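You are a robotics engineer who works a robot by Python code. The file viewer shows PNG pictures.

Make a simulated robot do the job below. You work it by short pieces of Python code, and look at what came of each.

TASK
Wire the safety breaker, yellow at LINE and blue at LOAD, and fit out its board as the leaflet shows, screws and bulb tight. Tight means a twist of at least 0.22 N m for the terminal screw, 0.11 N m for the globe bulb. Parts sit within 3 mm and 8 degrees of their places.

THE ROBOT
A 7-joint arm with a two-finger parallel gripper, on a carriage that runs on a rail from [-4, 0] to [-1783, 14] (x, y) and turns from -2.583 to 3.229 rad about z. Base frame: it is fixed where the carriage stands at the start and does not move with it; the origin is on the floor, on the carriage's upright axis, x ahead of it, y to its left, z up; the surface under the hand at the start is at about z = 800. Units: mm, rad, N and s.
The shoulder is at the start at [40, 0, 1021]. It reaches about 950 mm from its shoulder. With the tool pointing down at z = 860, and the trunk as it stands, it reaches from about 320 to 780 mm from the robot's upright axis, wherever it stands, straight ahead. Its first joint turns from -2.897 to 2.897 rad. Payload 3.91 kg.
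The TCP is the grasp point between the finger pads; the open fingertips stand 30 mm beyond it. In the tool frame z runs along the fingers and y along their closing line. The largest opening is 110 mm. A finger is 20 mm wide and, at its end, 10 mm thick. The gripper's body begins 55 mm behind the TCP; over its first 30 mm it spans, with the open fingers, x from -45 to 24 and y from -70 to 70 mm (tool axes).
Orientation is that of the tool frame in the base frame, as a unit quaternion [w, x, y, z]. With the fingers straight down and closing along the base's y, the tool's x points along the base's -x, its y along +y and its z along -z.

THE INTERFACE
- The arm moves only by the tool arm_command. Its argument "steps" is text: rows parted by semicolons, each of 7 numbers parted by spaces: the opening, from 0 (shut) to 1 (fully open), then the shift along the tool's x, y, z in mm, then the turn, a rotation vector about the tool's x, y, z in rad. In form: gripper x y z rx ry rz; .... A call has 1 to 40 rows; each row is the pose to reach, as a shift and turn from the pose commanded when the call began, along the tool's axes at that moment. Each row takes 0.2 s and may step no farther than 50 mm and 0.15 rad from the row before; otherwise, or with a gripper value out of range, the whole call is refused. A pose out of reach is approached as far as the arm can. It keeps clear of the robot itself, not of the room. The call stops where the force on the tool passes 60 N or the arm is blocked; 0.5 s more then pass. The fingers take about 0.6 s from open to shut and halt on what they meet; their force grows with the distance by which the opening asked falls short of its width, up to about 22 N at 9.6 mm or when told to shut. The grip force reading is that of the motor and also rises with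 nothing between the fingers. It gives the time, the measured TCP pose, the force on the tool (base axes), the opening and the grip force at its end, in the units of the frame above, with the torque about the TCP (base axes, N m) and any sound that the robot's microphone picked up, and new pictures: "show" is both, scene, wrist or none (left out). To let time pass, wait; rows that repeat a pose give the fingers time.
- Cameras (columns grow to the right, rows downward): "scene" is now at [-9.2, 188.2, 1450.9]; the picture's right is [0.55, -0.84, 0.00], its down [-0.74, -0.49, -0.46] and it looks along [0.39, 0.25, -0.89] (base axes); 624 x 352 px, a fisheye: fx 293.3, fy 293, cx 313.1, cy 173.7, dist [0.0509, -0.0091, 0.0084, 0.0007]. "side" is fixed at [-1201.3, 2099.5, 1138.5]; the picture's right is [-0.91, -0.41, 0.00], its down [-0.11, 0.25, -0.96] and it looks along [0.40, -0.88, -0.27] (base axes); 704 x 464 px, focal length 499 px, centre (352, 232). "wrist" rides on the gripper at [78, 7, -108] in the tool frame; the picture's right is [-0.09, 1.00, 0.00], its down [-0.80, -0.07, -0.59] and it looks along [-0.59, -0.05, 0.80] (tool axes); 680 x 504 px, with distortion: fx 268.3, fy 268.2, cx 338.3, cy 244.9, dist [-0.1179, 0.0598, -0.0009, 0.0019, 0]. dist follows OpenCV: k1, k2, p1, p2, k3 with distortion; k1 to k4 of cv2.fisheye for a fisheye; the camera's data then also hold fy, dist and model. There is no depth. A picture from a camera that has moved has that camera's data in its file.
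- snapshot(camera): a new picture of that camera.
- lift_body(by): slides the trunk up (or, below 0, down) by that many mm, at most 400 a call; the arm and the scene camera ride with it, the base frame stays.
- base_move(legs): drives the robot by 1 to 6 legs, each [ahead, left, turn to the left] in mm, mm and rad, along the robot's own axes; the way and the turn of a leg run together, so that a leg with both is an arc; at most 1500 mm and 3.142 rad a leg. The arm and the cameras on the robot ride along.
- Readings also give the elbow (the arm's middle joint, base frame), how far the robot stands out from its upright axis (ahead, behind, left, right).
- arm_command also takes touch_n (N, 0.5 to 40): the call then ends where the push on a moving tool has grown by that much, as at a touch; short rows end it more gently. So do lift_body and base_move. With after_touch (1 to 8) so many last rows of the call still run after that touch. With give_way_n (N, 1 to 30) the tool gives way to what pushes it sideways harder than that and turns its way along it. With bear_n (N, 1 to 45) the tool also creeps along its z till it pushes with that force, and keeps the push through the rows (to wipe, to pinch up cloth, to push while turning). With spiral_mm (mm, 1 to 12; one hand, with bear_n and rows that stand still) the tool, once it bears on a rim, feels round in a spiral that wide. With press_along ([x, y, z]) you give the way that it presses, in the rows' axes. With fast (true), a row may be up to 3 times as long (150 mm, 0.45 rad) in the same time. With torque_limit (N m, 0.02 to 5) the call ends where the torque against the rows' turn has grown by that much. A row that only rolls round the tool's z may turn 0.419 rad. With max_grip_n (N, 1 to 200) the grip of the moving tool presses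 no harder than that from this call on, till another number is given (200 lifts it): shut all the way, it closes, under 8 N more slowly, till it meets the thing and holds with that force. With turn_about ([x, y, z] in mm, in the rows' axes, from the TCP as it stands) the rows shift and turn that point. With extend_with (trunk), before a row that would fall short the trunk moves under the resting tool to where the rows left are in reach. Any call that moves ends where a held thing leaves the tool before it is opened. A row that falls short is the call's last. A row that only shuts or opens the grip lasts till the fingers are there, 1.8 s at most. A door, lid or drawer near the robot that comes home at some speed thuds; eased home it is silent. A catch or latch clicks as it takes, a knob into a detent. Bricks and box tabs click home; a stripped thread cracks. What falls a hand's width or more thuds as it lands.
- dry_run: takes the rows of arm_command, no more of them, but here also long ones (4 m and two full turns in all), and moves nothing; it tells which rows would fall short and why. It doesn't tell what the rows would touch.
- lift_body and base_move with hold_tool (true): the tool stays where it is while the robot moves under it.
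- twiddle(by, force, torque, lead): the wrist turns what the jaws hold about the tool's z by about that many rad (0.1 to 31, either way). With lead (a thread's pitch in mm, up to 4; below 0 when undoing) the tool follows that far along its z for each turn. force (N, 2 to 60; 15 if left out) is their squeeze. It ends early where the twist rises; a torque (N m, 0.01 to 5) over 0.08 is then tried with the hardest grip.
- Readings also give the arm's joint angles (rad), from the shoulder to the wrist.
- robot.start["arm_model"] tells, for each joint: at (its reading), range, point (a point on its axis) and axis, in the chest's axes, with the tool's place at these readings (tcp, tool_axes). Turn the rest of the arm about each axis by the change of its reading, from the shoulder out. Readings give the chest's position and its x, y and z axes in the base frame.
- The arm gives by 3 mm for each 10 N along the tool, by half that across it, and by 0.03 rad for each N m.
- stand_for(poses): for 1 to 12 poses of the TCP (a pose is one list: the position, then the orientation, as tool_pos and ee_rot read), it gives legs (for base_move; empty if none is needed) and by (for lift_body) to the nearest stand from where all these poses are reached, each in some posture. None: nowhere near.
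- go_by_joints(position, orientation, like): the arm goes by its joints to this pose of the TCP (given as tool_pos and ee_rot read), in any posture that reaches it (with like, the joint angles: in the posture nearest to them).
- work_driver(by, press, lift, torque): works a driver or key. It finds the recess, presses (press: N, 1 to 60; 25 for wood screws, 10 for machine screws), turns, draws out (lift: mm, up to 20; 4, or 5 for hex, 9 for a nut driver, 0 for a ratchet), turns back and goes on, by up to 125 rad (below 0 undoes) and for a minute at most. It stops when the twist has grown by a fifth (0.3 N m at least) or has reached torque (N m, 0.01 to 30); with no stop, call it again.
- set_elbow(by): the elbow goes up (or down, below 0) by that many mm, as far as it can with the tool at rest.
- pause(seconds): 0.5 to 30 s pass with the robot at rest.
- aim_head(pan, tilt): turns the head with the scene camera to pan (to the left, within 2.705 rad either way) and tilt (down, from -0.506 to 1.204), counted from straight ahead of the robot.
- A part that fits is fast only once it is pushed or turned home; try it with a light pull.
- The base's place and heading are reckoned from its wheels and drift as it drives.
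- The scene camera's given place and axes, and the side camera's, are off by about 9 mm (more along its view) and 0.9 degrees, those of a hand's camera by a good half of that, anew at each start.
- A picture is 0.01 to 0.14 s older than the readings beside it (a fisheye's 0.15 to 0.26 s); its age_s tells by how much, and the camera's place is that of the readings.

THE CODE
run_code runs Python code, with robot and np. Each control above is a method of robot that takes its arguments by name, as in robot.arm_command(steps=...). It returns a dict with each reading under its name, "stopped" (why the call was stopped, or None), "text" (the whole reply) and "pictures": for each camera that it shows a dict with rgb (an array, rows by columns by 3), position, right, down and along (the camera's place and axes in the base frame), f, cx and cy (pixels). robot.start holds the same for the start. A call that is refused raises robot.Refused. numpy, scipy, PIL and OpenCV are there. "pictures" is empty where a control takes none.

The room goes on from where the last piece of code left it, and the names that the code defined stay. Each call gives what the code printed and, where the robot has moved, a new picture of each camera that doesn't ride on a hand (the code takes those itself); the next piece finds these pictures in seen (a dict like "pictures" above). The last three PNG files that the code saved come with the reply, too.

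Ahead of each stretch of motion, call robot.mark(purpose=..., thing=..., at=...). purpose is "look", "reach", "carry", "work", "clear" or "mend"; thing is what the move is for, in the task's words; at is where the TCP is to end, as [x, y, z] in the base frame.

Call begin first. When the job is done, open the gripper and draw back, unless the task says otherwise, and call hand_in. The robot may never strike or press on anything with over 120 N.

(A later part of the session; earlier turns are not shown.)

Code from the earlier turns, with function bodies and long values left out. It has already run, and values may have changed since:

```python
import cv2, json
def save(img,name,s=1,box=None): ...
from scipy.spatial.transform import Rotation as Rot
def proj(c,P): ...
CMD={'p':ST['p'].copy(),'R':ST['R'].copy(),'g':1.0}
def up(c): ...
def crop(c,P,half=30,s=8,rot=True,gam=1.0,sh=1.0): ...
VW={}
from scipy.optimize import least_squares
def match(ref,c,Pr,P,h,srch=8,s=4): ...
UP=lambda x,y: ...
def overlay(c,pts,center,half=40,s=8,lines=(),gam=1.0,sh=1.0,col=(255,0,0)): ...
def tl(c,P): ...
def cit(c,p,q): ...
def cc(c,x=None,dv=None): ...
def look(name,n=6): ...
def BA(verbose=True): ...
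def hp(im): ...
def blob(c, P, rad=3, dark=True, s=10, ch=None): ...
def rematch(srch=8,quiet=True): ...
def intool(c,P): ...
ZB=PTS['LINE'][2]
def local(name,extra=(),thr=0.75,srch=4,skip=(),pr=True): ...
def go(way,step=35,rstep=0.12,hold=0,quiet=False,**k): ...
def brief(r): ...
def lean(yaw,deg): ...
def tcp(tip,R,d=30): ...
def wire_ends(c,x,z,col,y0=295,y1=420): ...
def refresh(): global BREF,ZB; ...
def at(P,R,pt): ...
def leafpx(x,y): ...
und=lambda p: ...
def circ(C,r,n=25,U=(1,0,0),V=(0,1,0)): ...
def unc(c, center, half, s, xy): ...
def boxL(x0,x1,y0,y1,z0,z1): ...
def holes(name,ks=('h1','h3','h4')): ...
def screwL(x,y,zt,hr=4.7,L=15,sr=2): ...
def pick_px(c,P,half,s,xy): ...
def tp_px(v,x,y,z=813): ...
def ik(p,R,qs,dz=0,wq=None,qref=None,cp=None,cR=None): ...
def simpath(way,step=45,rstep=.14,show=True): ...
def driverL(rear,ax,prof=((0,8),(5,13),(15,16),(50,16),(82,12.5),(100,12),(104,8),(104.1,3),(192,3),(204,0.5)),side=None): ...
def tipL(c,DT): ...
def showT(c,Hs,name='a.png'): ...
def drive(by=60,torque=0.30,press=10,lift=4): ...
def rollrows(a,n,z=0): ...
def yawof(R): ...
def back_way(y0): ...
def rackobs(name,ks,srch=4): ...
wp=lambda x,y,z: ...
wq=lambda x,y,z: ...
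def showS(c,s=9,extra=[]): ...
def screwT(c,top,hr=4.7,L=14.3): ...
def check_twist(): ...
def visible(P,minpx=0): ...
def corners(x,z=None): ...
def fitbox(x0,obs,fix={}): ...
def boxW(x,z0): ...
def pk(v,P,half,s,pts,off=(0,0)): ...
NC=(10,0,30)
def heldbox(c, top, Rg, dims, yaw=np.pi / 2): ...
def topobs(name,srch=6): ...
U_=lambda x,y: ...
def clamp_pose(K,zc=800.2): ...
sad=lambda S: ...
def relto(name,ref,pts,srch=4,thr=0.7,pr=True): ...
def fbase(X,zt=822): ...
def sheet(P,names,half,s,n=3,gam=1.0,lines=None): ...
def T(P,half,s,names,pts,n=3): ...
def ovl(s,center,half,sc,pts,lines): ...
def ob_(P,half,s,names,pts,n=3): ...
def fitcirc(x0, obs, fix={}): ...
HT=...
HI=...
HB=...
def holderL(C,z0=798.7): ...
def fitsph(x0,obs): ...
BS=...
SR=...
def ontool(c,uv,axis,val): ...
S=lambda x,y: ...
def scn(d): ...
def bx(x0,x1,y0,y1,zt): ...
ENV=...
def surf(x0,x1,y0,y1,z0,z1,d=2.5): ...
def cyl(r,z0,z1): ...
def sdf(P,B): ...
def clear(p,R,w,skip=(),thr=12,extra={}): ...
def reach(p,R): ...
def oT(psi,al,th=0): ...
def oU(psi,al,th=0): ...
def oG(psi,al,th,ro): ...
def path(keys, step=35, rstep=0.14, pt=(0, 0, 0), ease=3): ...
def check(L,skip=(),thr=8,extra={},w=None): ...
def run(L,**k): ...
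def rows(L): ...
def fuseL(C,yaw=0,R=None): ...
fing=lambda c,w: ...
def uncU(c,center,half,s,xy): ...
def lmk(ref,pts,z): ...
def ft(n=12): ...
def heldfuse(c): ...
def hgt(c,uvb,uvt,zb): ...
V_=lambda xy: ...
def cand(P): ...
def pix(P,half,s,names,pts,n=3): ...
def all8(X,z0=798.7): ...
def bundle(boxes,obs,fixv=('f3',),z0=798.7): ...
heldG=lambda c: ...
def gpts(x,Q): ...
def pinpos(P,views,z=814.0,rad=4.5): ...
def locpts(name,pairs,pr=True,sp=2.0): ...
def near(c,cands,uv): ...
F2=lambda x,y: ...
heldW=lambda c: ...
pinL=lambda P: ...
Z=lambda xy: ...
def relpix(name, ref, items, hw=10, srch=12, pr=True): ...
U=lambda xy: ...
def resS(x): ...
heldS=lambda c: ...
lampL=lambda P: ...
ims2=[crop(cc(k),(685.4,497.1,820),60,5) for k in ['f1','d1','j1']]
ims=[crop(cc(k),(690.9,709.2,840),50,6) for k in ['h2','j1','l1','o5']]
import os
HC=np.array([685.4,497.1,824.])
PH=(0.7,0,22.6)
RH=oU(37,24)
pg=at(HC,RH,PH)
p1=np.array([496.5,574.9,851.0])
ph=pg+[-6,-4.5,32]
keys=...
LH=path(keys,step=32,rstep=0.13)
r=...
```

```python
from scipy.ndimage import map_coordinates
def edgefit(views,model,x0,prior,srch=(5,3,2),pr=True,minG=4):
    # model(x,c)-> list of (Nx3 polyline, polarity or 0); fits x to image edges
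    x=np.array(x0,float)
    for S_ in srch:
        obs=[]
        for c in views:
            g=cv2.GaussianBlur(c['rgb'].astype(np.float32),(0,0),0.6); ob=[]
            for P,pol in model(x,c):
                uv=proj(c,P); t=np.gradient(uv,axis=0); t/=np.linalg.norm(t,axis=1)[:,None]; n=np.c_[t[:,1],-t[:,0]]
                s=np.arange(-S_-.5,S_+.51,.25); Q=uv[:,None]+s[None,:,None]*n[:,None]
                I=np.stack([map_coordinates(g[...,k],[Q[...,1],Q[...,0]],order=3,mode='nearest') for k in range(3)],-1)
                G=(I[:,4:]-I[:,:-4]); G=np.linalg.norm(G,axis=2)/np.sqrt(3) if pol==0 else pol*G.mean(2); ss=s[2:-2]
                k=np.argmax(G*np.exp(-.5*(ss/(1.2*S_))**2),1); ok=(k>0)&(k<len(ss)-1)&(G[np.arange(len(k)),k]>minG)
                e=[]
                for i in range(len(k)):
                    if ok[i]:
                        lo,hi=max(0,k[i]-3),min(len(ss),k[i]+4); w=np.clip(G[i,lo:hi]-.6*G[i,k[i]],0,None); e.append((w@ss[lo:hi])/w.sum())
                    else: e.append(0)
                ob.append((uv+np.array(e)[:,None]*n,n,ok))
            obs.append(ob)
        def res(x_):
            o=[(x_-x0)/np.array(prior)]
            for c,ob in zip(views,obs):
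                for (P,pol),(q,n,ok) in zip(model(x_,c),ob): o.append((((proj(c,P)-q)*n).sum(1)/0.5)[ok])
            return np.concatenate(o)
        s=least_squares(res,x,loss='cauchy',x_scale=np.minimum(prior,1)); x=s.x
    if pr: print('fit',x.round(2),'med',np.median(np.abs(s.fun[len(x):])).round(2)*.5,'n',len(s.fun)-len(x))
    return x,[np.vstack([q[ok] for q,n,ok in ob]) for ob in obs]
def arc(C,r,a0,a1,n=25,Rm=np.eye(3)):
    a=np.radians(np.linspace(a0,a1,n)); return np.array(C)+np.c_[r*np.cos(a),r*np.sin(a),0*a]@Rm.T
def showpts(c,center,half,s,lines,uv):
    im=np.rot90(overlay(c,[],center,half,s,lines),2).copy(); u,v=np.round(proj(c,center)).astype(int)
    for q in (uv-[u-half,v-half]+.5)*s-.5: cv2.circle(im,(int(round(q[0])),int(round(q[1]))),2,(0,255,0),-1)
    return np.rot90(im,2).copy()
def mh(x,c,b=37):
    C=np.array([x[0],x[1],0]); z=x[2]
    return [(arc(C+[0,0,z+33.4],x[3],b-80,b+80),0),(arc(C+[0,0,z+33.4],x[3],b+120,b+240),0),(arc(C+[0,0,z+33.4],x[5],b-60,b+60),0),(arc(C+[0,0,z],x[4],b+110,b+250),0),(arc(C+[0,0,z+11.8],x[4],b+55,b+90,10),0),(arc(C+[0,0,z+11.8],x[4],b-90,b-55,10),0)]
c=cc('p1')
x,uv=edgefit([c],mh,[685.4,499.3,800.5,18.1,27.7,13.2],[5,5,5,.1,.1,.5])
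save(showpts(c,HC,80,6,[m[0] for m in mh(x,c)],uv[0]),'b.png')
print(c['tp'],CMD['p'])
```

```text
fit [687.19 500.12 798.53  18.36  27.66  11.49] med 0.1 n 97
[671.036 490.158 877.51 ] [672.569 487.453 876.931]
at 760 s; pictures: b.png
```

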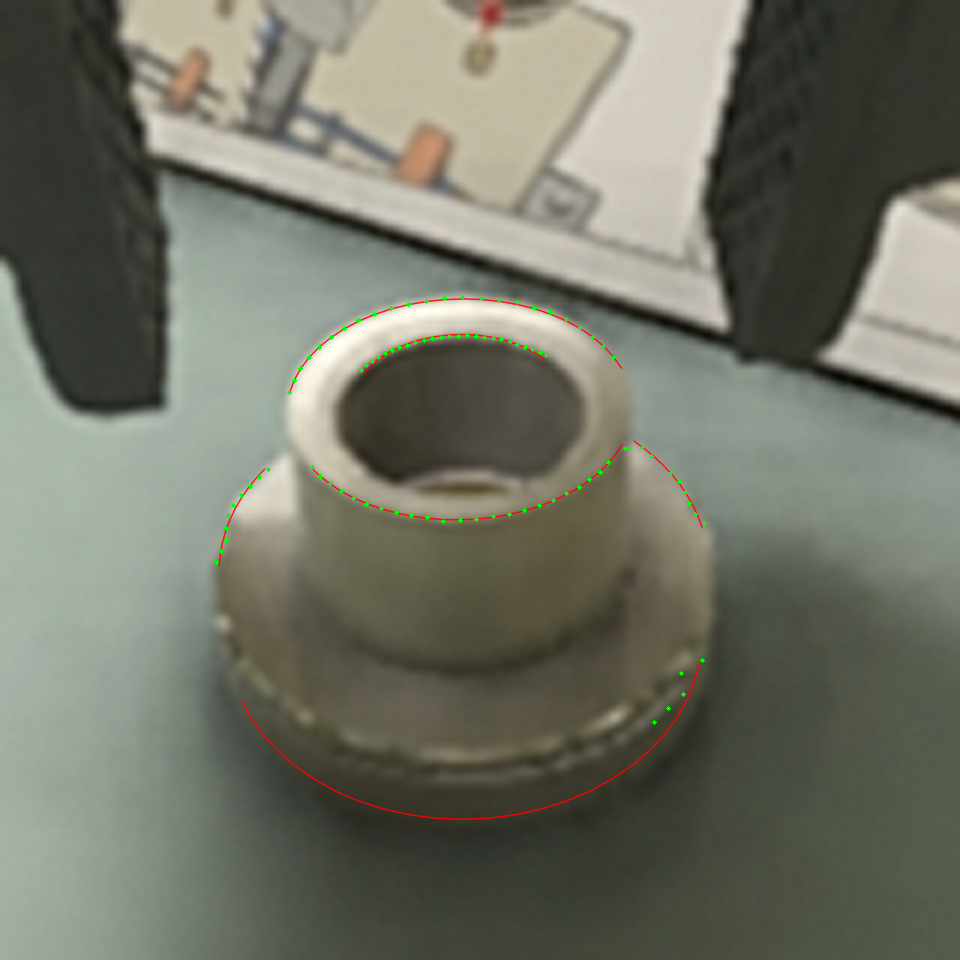

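```python
pc=pg+[1.3,1.0,1.3]
p0=CMD['p'].copy()
r=run([(p0+(pc-p0)*np.array([a,a,b]),RH,52/110) for a,b in((.6,.3),(.95,.7),(1,.92),(1,1))])
c=look('p2')
x2,uv=edgefit([c],mh,[685.8,498.8,800.,18.3,27.7,11.5],[5,5,5,.15,.15,.5])
print('axis pt in tool',intool(c,[x2[0],x2[1],x2[2]+25.3]),PH,'low corner above base top',tl(c,NC)[2]-x2[2]-11.8,c['tp']-CMD['p'])
save(showpts(c,HC,100,5,[m[0] for m in mh(x2,c)]+fing(c,r['gripper_width']),uv[0]),'b.png')
```

```text
t 760.9 p [678.5, 494.1, 843.6] F [-0.5, -0.2, -0.2] T [0.0, 0.02, 0.01] w 52.5 ff 0.1 q [ 0.23  1.17 -0.04  0.73  0.06  0.83 -0.06] chz 995.3
  err [-1.369  1.147 -2.631] [-0.003  0.001  0.003]
fit [682.31 496.24 802.08  15.79  27.75  15.76] med 0.245 n 84
axis pt in tool [ 2.75  -0.764 18.359] (0.7, 0, 22.6) low corner above base top -0.07798035576734108 [-1.94   0.98  -0.943]
at 761 s; pictures: scene, side, b.png
```

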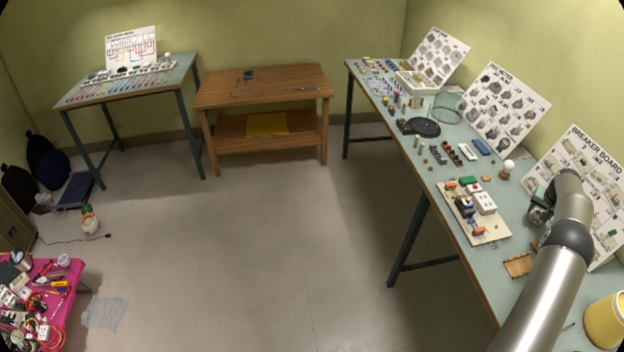

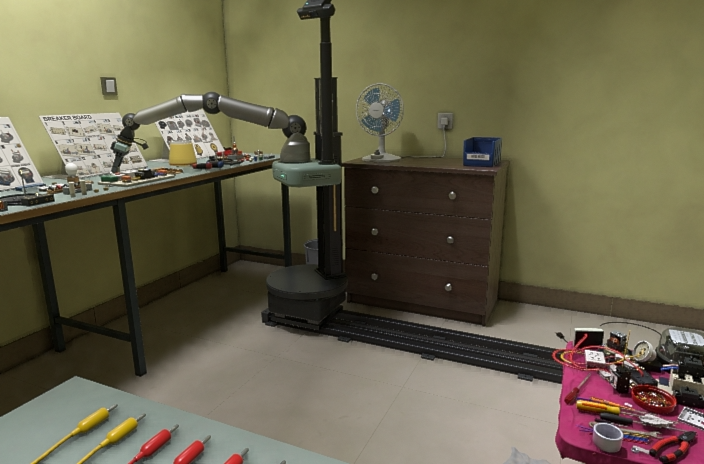

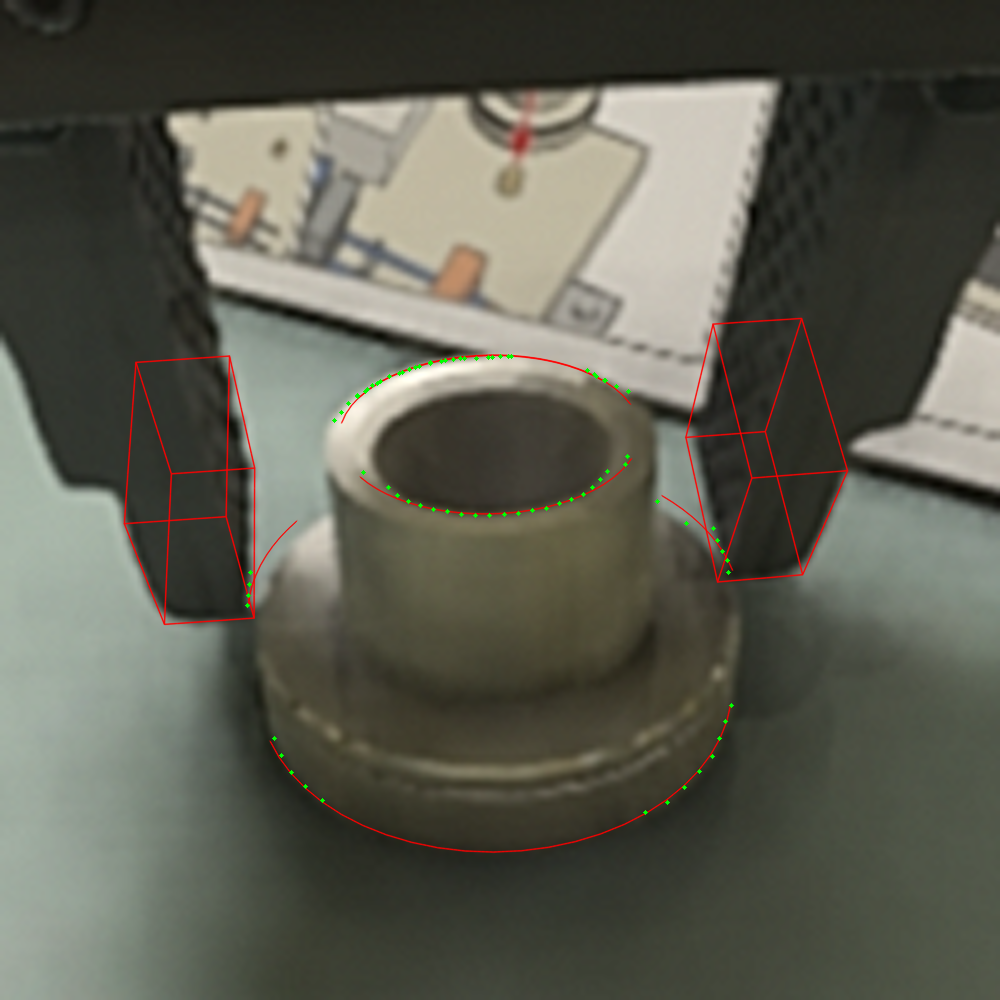

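```python
def fitm(views_pts,model,x0,prior,pr=True):
    # views_pts: (c,[(idx of model curve, px)]); model(x,c)-> list of dense polylines
    x0=np.array(x0,float)
    def res(x):
        o=list((x-x0)/np.array(prior))
        for c,pts in views_pts:
            Cs=[proj(c,P) for P in model(x,c)]
            for k,p in pts:
                C=Cs[k]; i=min(max(int(np.argmin(np.linalg.norm(C-p,axis=1))),1),len(C)-2); tn=C[i+1]-C[i-1]; tn/=np.linalg.norm(tn); e=p-C[i]; o.append((e[0]*tn[1]-e[1]*tn[0])/0.4)
        return np.array(o)
    s=least_squares(res,x0,loss='soft_l1',x_scale=np.minimum(prior,1),diff_step=None)
    if pr: print('fit',s.x.round(2),(s.fun[len(x0):]*.4).round(1))
    return s.x
def mh2(x,c):
    C=np.array([x[0],x[1],x[2]]); return [arc(C+[0,0,x[5]],x[3],0,360,721),arc(C,x[4],0,360,721),arc(C+[0,0,x[6]],x[4],0,360,721),arc(C+[0,0,x[6]],x[3],0,360,721)]
c=cc('p2'); U_=lambda xy:unc(c,HC,100,5,xy)
P2=[(0,U_(q)) for q in [(325,445),(490,356),(657,435),(490,533),(380,380),(610,380)]]+[(2,U_(q)) for q in [(256,640),(741,620),(290,548),(712,545)]]+[(1,U_(q)) for q in [(495,852),(320,799),(690,785)]]+[(3,U_((495,695)))]
x2=fitm([(c,P2)],mh2,[685.8,498.8,800.,18.3,27.7,33.4,11.5],[5,5,5,.15,.15,.5,.5])
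print('axis pt in tool',intool(c,[x2[0],x2[1],x2[2]+25.3]),PH,'low corner above base top',tl(c,NC)[2]-x2[2]-x2[6],c['tp']-CMD['p'])
save(overlay(c,[],HC,100,5,[m[::20] for m in mh2(x2,c)],gam=.7),'b.png')
```

```text
fit [684.06 496.94 799.75  17.85  27.8   33.49  11.69] [-0.2  0.1  0.4  0.2 -0.1  0.1 -0.1 -0.5  1.2  0.1  0.2 -0.2 -0.5  1.5]
axis pt in tool [ 2.034 -1.255 21.221] (0.7, 0, 22.6) low corner above base top 2.3578956052302438 [-1.94   0.98  -0.943]
at 761 s; pictures: b.png
```

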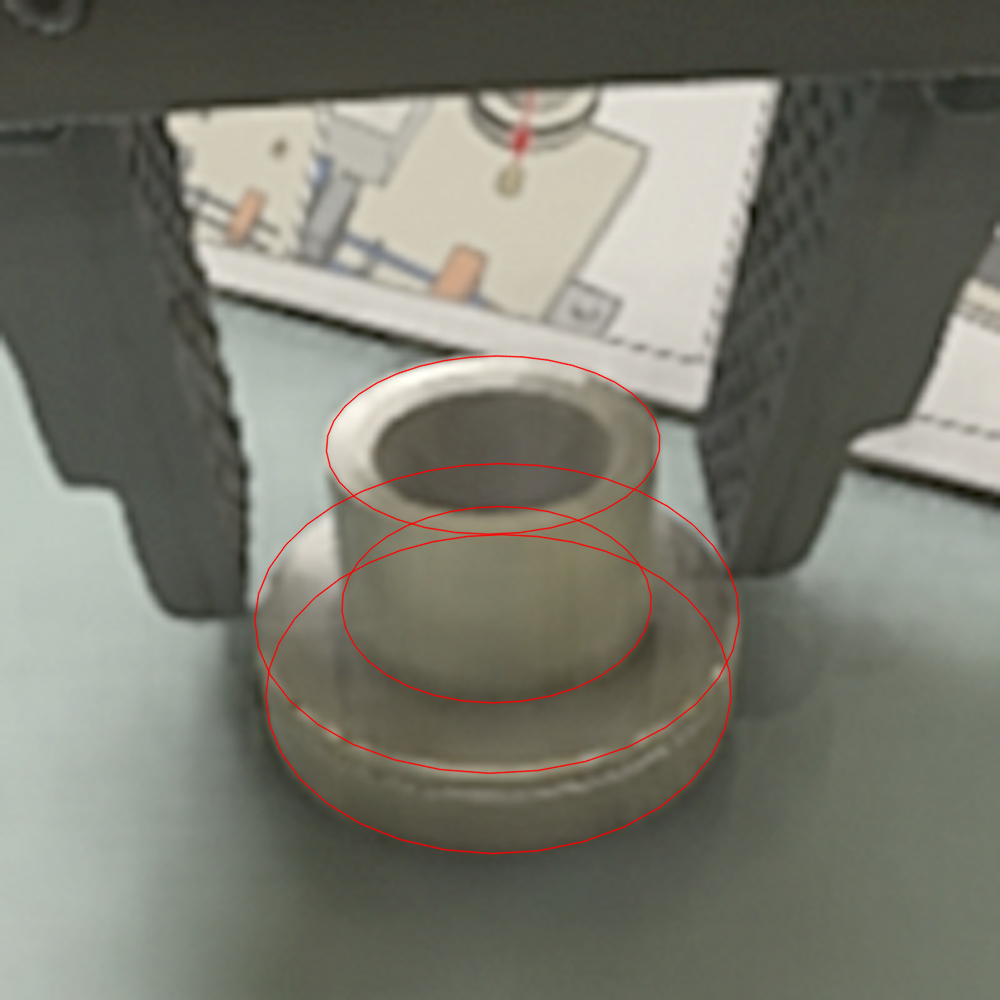

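```python
p=CMD['p']+RH@np.array([0.4,-1.2,0])+[0,0,0.5]
r=run([(p,RH,0.0),(p,RH,0.0)])
c=look('p3')
save(overlay(c,[],tl(c,[2,0,21.2]),100,5,[],gam=.7),'b.png')
```

```text
t 761.6 p [679.3, 493.2, 845.6] F [0.3, -0.2, 0.4] T [0.0, 0.02, -0.04] w 34.8 ff 22.0 q [ 0.23  1.16 -0.04  0.73  0.06  0.84 -0.06] chz 995.3
  err [-1.     1.425 -0.968] [-0.003  0.001  0.003]
at 762 s; pictures: scene, side, b.png
```

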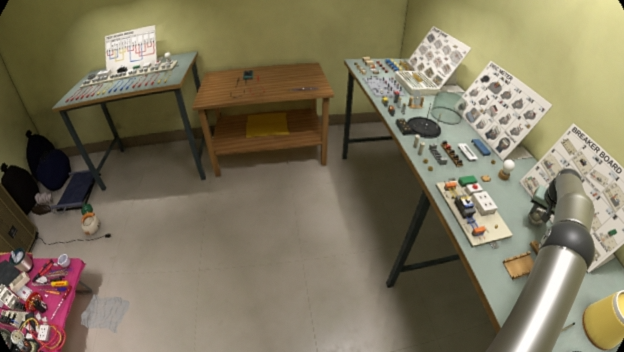

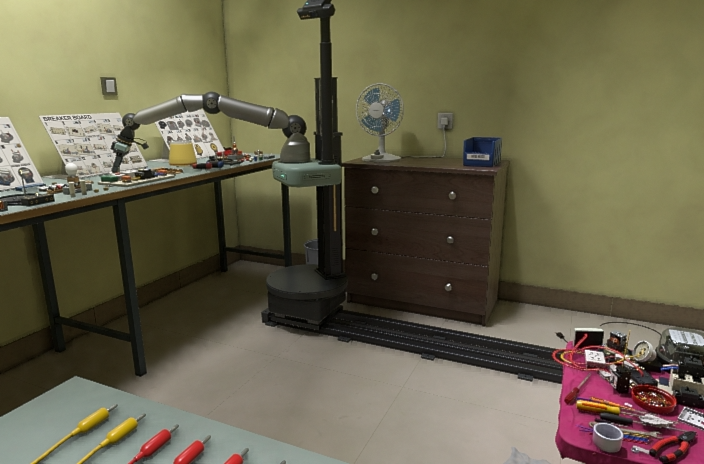

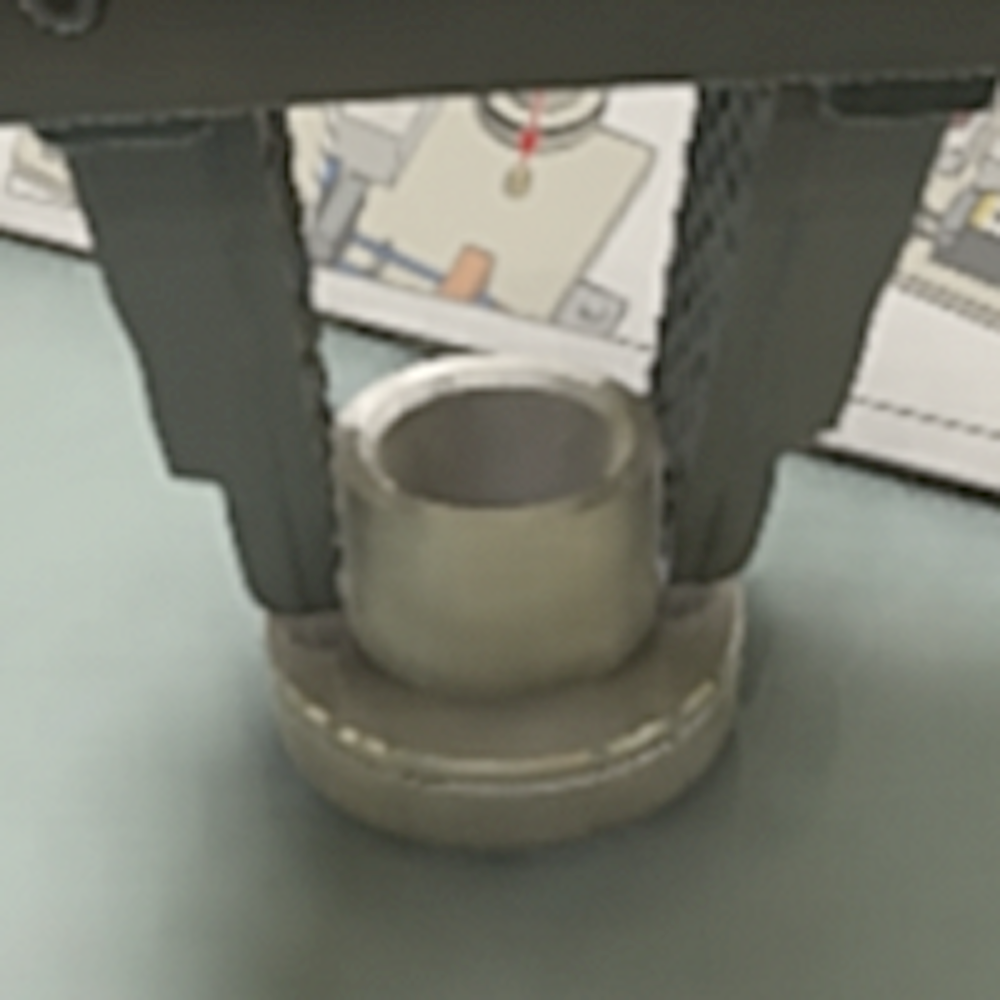

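```python
c=cc('p3'); upH=c['tR'].T@np.array([0,0,1.]); print(upH)
BH=np.array([3.2,0,19.8])-25.3*upH   # holder's bottom centre in the tool
ENV.pop('hbase',None); ENV.pop('htube',None)
LP=np.array([496.3,497.3,ZB])
b0=CMD['p']+RH@BH
hold=np.vstack([BH+arc((0,0,z),27.7,0,360,24)@c['tR'] for z in(0,11)])
keys=[[*b0,37,24,0,0,0],[*(b0+[-8,0,28]),37,24,0,0,0],[590,497,846,41,24,0,0,0],[*(LP+[0,0,36]),45,24,0,0,0]]
LC2=path(keys,step=32,rstep=0.13,pt=BH)
check(LC2,thr=10,extra={'held':hold},w=35)
robot.mark(purpose='carry',thing='lamp holder',at=[float(x) for x in at(LP,oU(45,24),BH)])
r=run(LC2)
c=look('p4')
save(np.rot90(c['rgb'],2).copy(),'a.png',2)
save(overlay(c,[],tl(c,BH),100,5,[circ((LP[0],LP[1],z),4.8) for z in(ZB,ZB+7)],gam=.7),'b.png')
```

```text
[-0.404 -0.002 -0.915]
0 [678. 492. 862.] (715.1, 1050) [ 0.2  1.1 -0.   0.7  0.1  0.8 -0.1] 0.0 []
1 [656. 492. 881.] (697.0, 1069) [ 0.2  1.  -0.   0.9  0.1  0.8 -0.1] 0.0 []
2 [624. 493. 888.] (672.4, 1075) [ 0.2  0.9 -0.   1.1  0.1  0.7 -0.1] 0.0 []
3 [592. 494. 891.] (647.9, 1078) [ 0.2  0.9 -0.   1.2  0.   0.7 -0.1] 0.0 []
4 [560. 494. 891.] (623.5, 1078) [ 0.1  0.8 -0.   1.3  0.   0.6 -0.1] 0.0 []
5 [528. 494. 891.] (599.6, 1078) [ 0.1  0.7 -0.   1.4  0.   0.5 -0. ] 0.0 []
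6 [508. 494. 891.] (584.5, 1078) [ 0.1  0.7 -0.   1.5  0.   0.5 -0. ] 0.0 []
7 [496. 494. 891.] (576.4, 1078) [ 0.1  0.7 -0.   1.5  0.   0.5 -0. ] 0.0 []
8 [493. 494. 891.] (573.7, 1078) [ 0.1  0.7 -0.   1.6  0.   0.5 -0. ] 0.0 []
every row is in reach
t 763.8 p [492.1, 495.8, 891.6] F [0.2, 0.4, 1.0] T [0.01, 0.0, 0.02] w 34.8 ff 22.1 q [ 0.06  0.68 -0.02  1.55  0.03  0.5  -0.02] chz 995.3
  err [-0.547  2.225  0.811] [-0.004  0.003 -0.002]
at 764 s; pictures: scene, side, a.png, b.png
```

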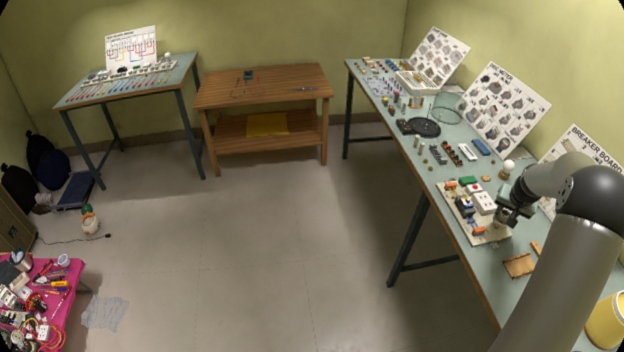

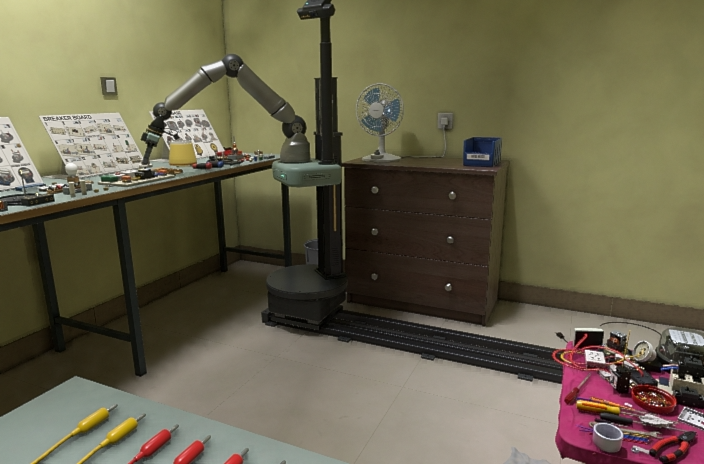

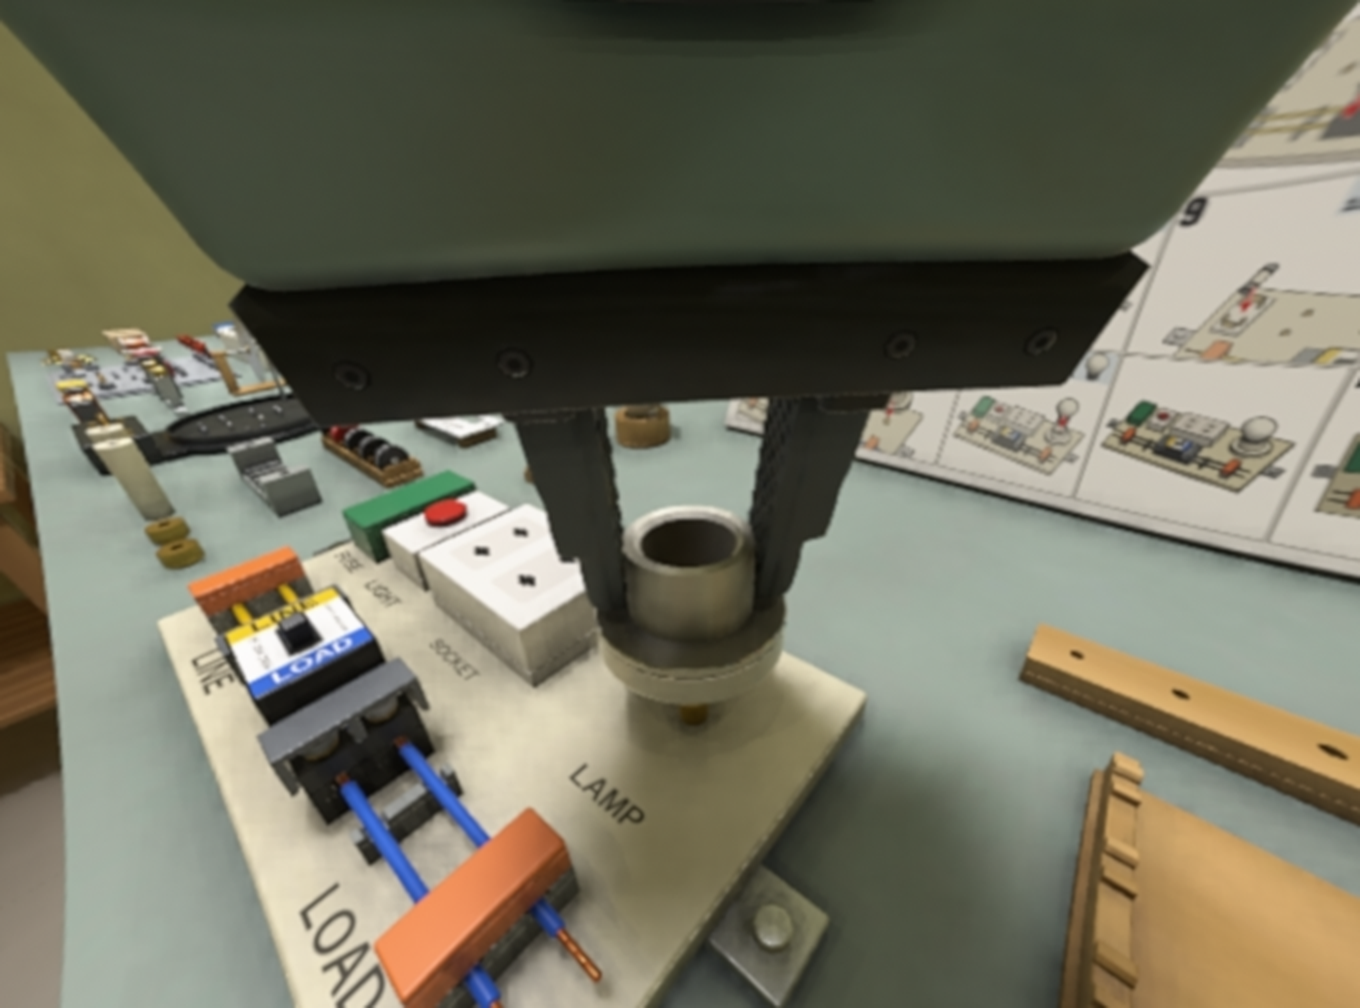

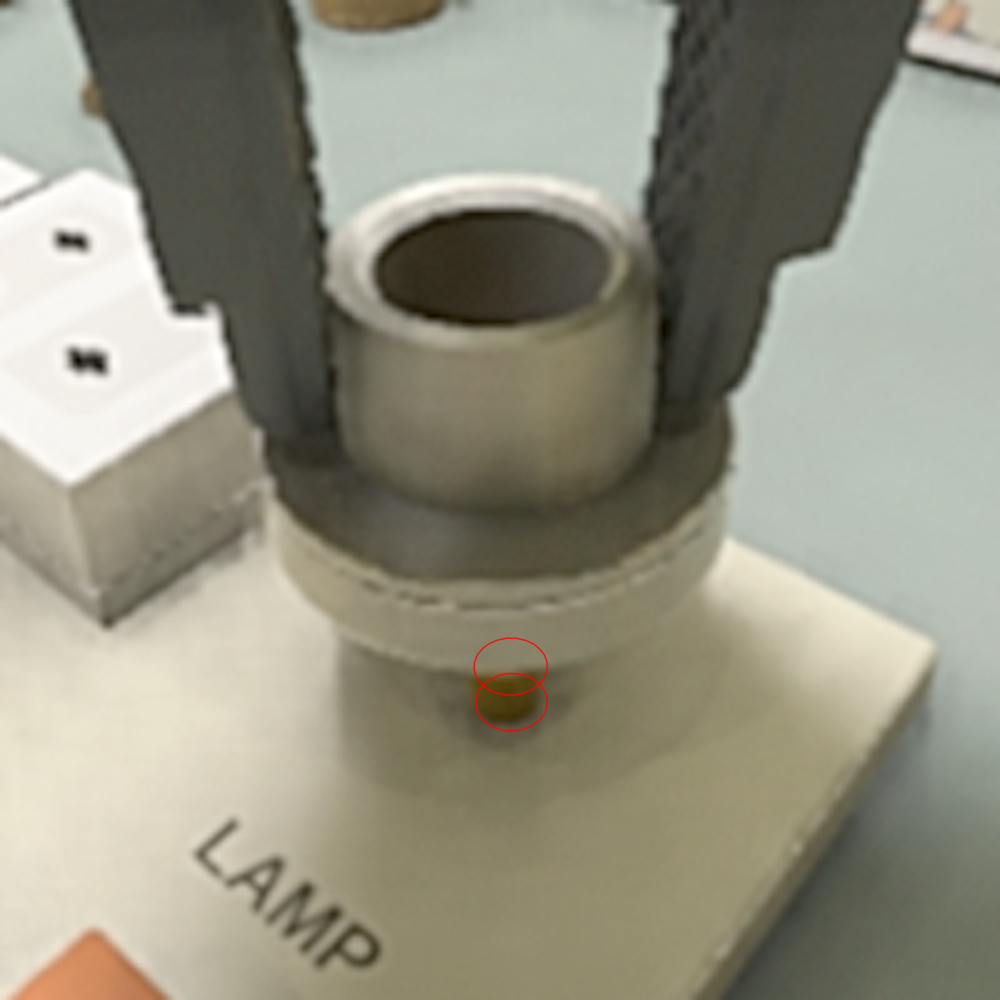

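```python
LMP=[((456.7,508.3,ZB),(0,0,1),6),((456.7,488,ZB),(0,0,1),6),((390.5,526,ZB),(0,0,1),6),((390.5,500,ZB),(0,0,1),6),((416,572,850),(0,0,1),8),((457,578.5,ZB),(0,0,1),7),((457,595,ZB),(0,0,1),6),((416,533,822),(0,0,1),6),((540,457,ZB),(0,0,1),6)]
c=relpix('p4','g3',LMP)
c=relto('p4','g3',[(P[0],P[1],P[2],h) for P,n,h in LMP])
pl=lambda P,r=4.8,h=7:[circ((P[0],P[1],z),r) for z in(ZB,ZB+h)]
ims=[overlay(cc(k),[],LP+[0,0,4],30,9,pl(LP),gam=.7) for k in ['g3','o1','o2','o3','o5','p4']]
save(np.vstack([np.hstack(ims[:3]),np.hstack(ims[3:])]),'a.png')
def mhH(x,c):
    Rm=c['tR']@Rot.from_rotvec([0,x[7],0]).as_matrix()@cc('p3')['tR'].T; C=tl(c,x[:3])
    f=lambda z,r:arc(C+Rm@[0,0,z],r,0,360,721,Rm)
    return [f(x[5],x[3]),f(0,x[4]),f(x[6],x[4]),f(x[6],x[3])]
save(overlay(c,[],tl(c,BH)+[0,0,15],65,8,[],gam=.7),'b.png')
```

```text
p4 dv [ 0.    -0.001  0.002 -0.053 -0.976 -0.759] [0.1, 0.2, 0.2, 0.4, 0.4, 1.2, 0.3] tp-cmd [-0.387 -0.061 -0.386]
p4 dv [-0.    -0.001  0.001 -0.03  -0.944 -0.793] {0: (0.1, 0.99), 1: (0.2, 0.95), 2: (0.2, 0.98), 4: (0.4, 0.93), 5: (0.4, 0.95), 7: (1.7, 0.77), 8: (0.2, 0.97)} tp [492.284 493.546 890.369] tp-cmd [-0.364 -0.03  -0.42 ]
at 764 s; pictures: a.png, b.png
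```

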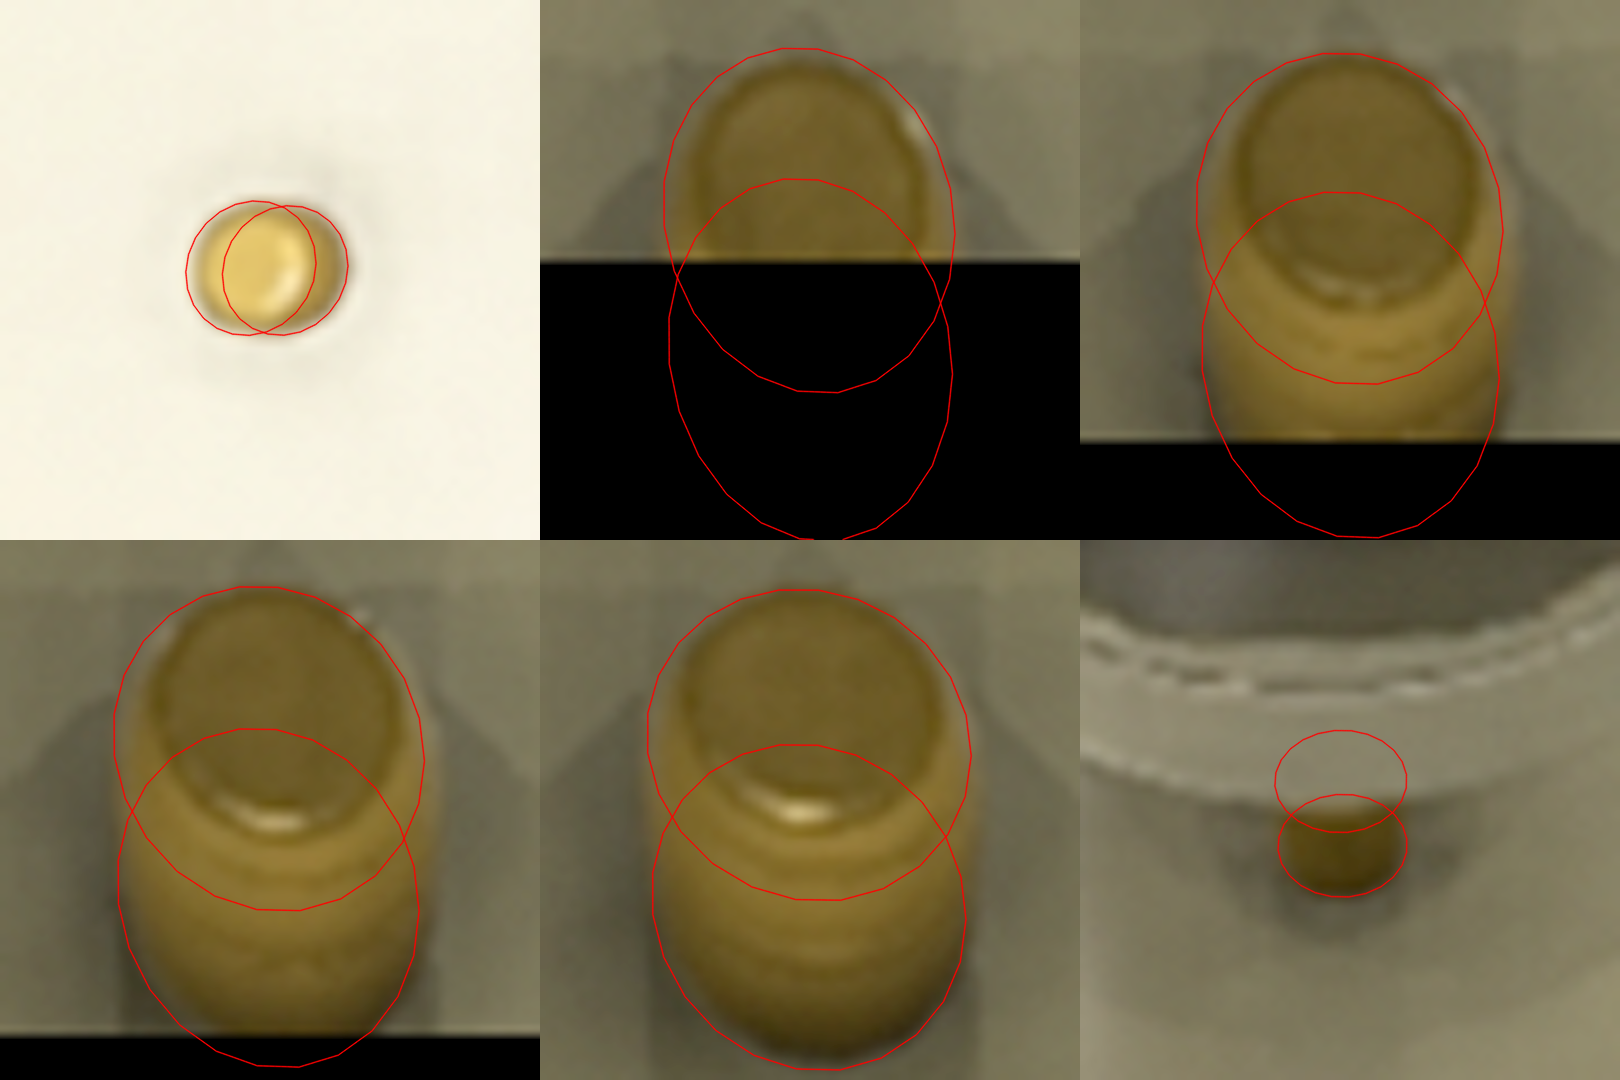

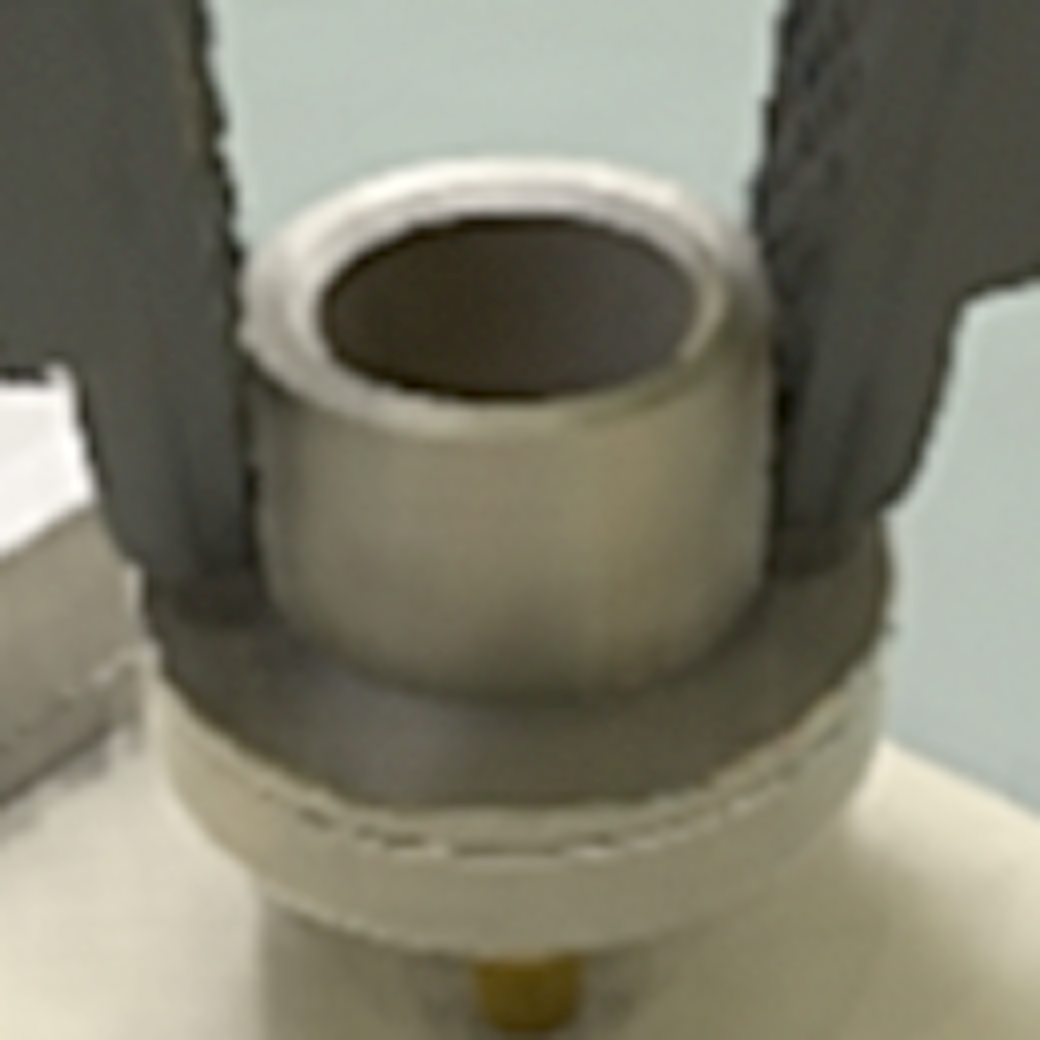

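```python
ctr=tl(c,BH)+[0,0,15]; U_=lambda xy:unc(c,ctr,65,8,xy)
P4=[(0,U_(q)) for q in [(512,157),(243,315),(773,300),(512,440),(330,197),(690,192)]]+[(2,U_(q)) for q in [(143,600),(893,575),(512,812)]]+[(1,U_(q)) for q in [(520,957),(165,770),(255,873),(800,838),(880,725)]]+[(3,U_((520,703)))]
xh=fitm([(c,P4)],mhH,[*BH,17.7,27.55,33.2,11.5,0],[4,4,4,.2,.15,.4,.5,.004])
print(BH,tl(c,xh[:3]),LP)
save(overlay(c,[],ctr,65,8,[m[::15] for m in mhH(xh,c)],gam=.7),'b.png')
print('axis in world',c['tR']@upH)
for k in('p2','p3'): print(k,tl(cc(k),xh[:3]))
```

```text
fit [11.48 -0.08 44.55 17.79 27.45 33.35 11.97 -0.  ] [-0.1  0.1 -0.2 -0.1 -0.  -0.1  1.   0.3  0.  -1.7 -0.2 -0.1  1.  -0.   0.1]
[13.411  0.051 42.948] [497.69  498.826 844.991] [496.3   497.3   810.099]
axis in world [-0.    -0.002  1.   ]
p2 [683.995 498.282 799.895]
p3 [685.577 497.826 799.837]
at 764 s; pictures: b.png
```

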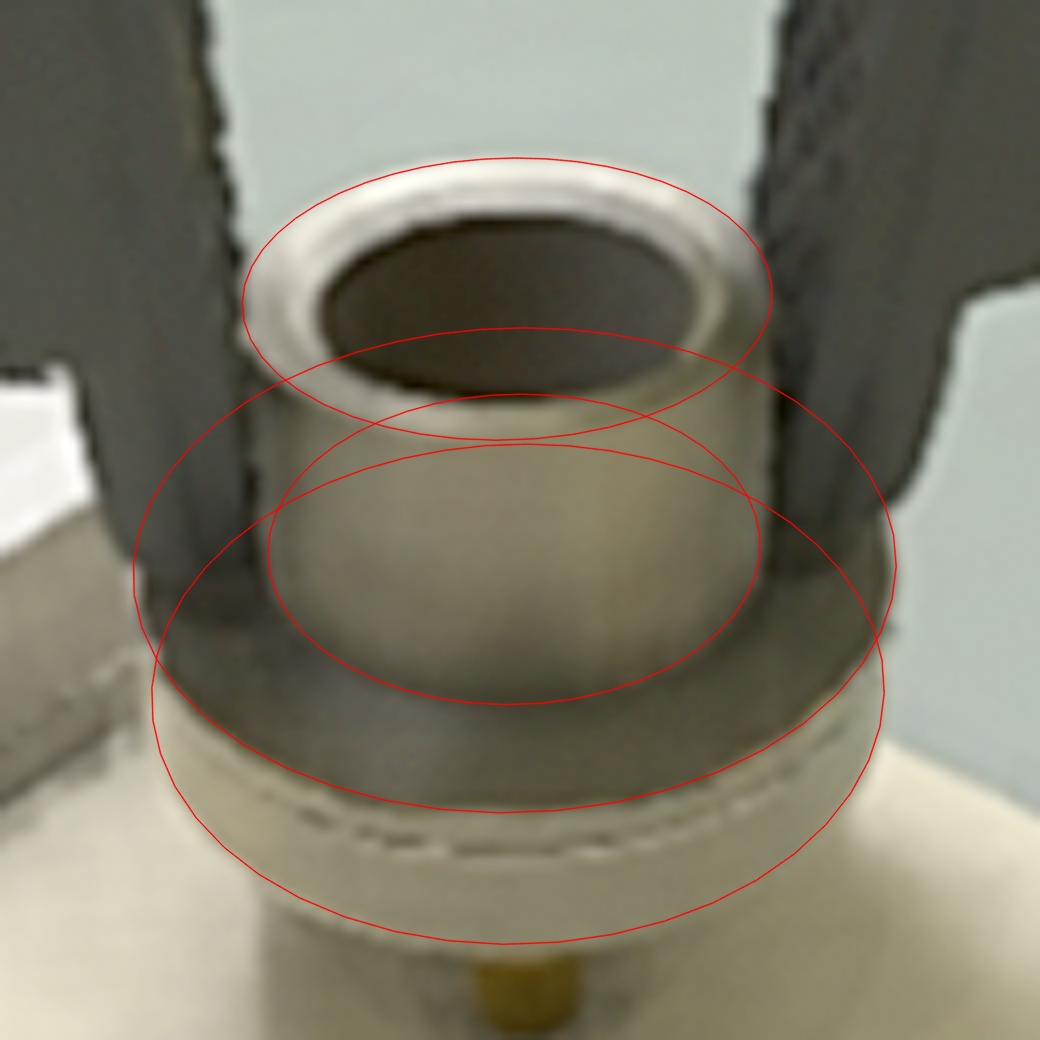

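```python
BH=np.array([12.0,-0.1,44.1]); LP=np.array([496.4,497.3,ZB]); RP=oU(45,24)
d=LP+[0,0,10.5]-tl(c,BH); print(d)
p0=CMD['p'].copy()
r=run([(p0+d*np.array([a,a,b]),RP,0) for a,b in((.7,.4),(1,.78),(1,.95),(1,1))])
c=look('p5'); c=relto('p5','p4',[(P[0],P[1],P[2],h) for P,n,h in LMP]); print(tl(c,BH),LP)
```

```text
[ -0.837  -1.048 -24.589]
t 764.9 p [490.5, 493.4, 865.9] F [-1.0, -1.5, 0.1] T [-0.1, 0.02, -0.01] w 34.9 ff 22.0 q [ 0.05  0.71 -0.02  1.57  0.03  0.45 -0.02] chz 995.3
  err [-1.31   0.873 -0.3  ] [-0.003  0.006 -0.001]
p5 dv [-0.001 -0.     0.002 -0.033 -1.601 -0.829] {0: (0.1, 0.99), 1: (0.1, 0.96), 2: (0.2, 1.0), 4: (0.1, 0.99), 5: (0.2, 0.97), 6: (0.0, 0.98), 7: (0.6, 0.91), 8: (0.1, 1.0)} tp [490.265 492.037 865.081] tp-cmd [-1.545 -0.49  -1.118]
[495.205 496.776 819.893] [496.4   497.3   810.099]
at 765 s; pictures: scene, side
```

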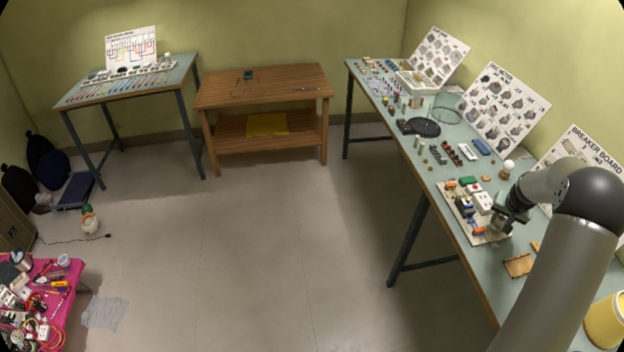

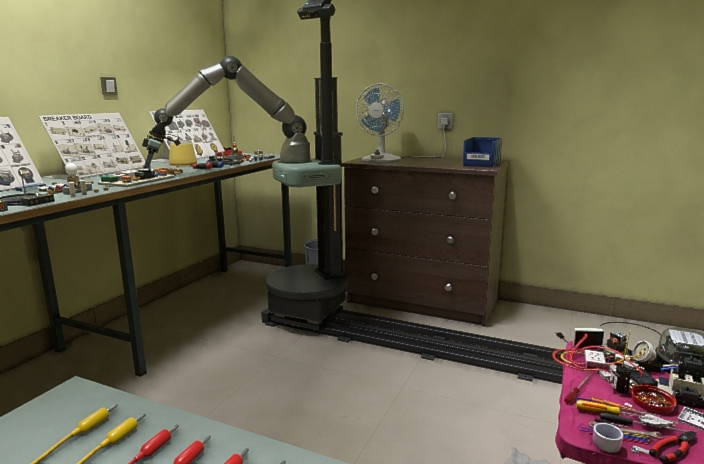

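```python
d=LP-tl(c,BH); p0=CMD['p'].copy(); pe=p0+d*[1.1,1.1,1]
r=run([(pe+[0,0,z],RP,0) for z in(9,7.5,5.5,3.5,1.5,-0.5,-2.5,-4.5)],touch_n=7)
c=look('p6'); c=relto('p6','p4',[(P[0],P[1],P[2],h) for P,n,h in LMP]); print(tl(c,BH),LP,CMD['p']-pe)
save(overlay(c,[],tl(c,BH)+[0,0,15],100,5,[],gam=.7),'b.png')
```

```text
t 766.4 p [490.3, 492.2, 863.7] F [-2.7, -0.9, -0.3] T [0.02, 0.07, -0.01] w 34.8 ff 21.7 q [ 0.06  0.71 -0.02  1.57  0.03  0.44 -0.03] chz 995.2
  > stopped in row 5: the force on the tool changed by as much as was asked; the commanded pose now lies on the row's line, as far along as the tool got
  err [-2.824 -0.903  0.   ] [-0.004  0.008 -0.001]
p6 dv [ 0.    -0.001  0.001 -0.448 -1.206 -0.21 ] {0: (0.1, 0.99), 1: (0.2, 0.96), 2: (0.2, 0.99), 4: (0.1, 0.99), 5: (0.1, 0.98), 6: (0.1, 0.98), 7: (0.6, 0.9), 8: (0.1, 1.0)} tp [490.549 491.973 862.439] tp-cmd [-2.575 -1.13  -1.261]
[495.321 496.736 817.235] [496.4   497.3   810.099] [0.    0.    7.294]
at 766 s; pictures: scene, side, b.png
```

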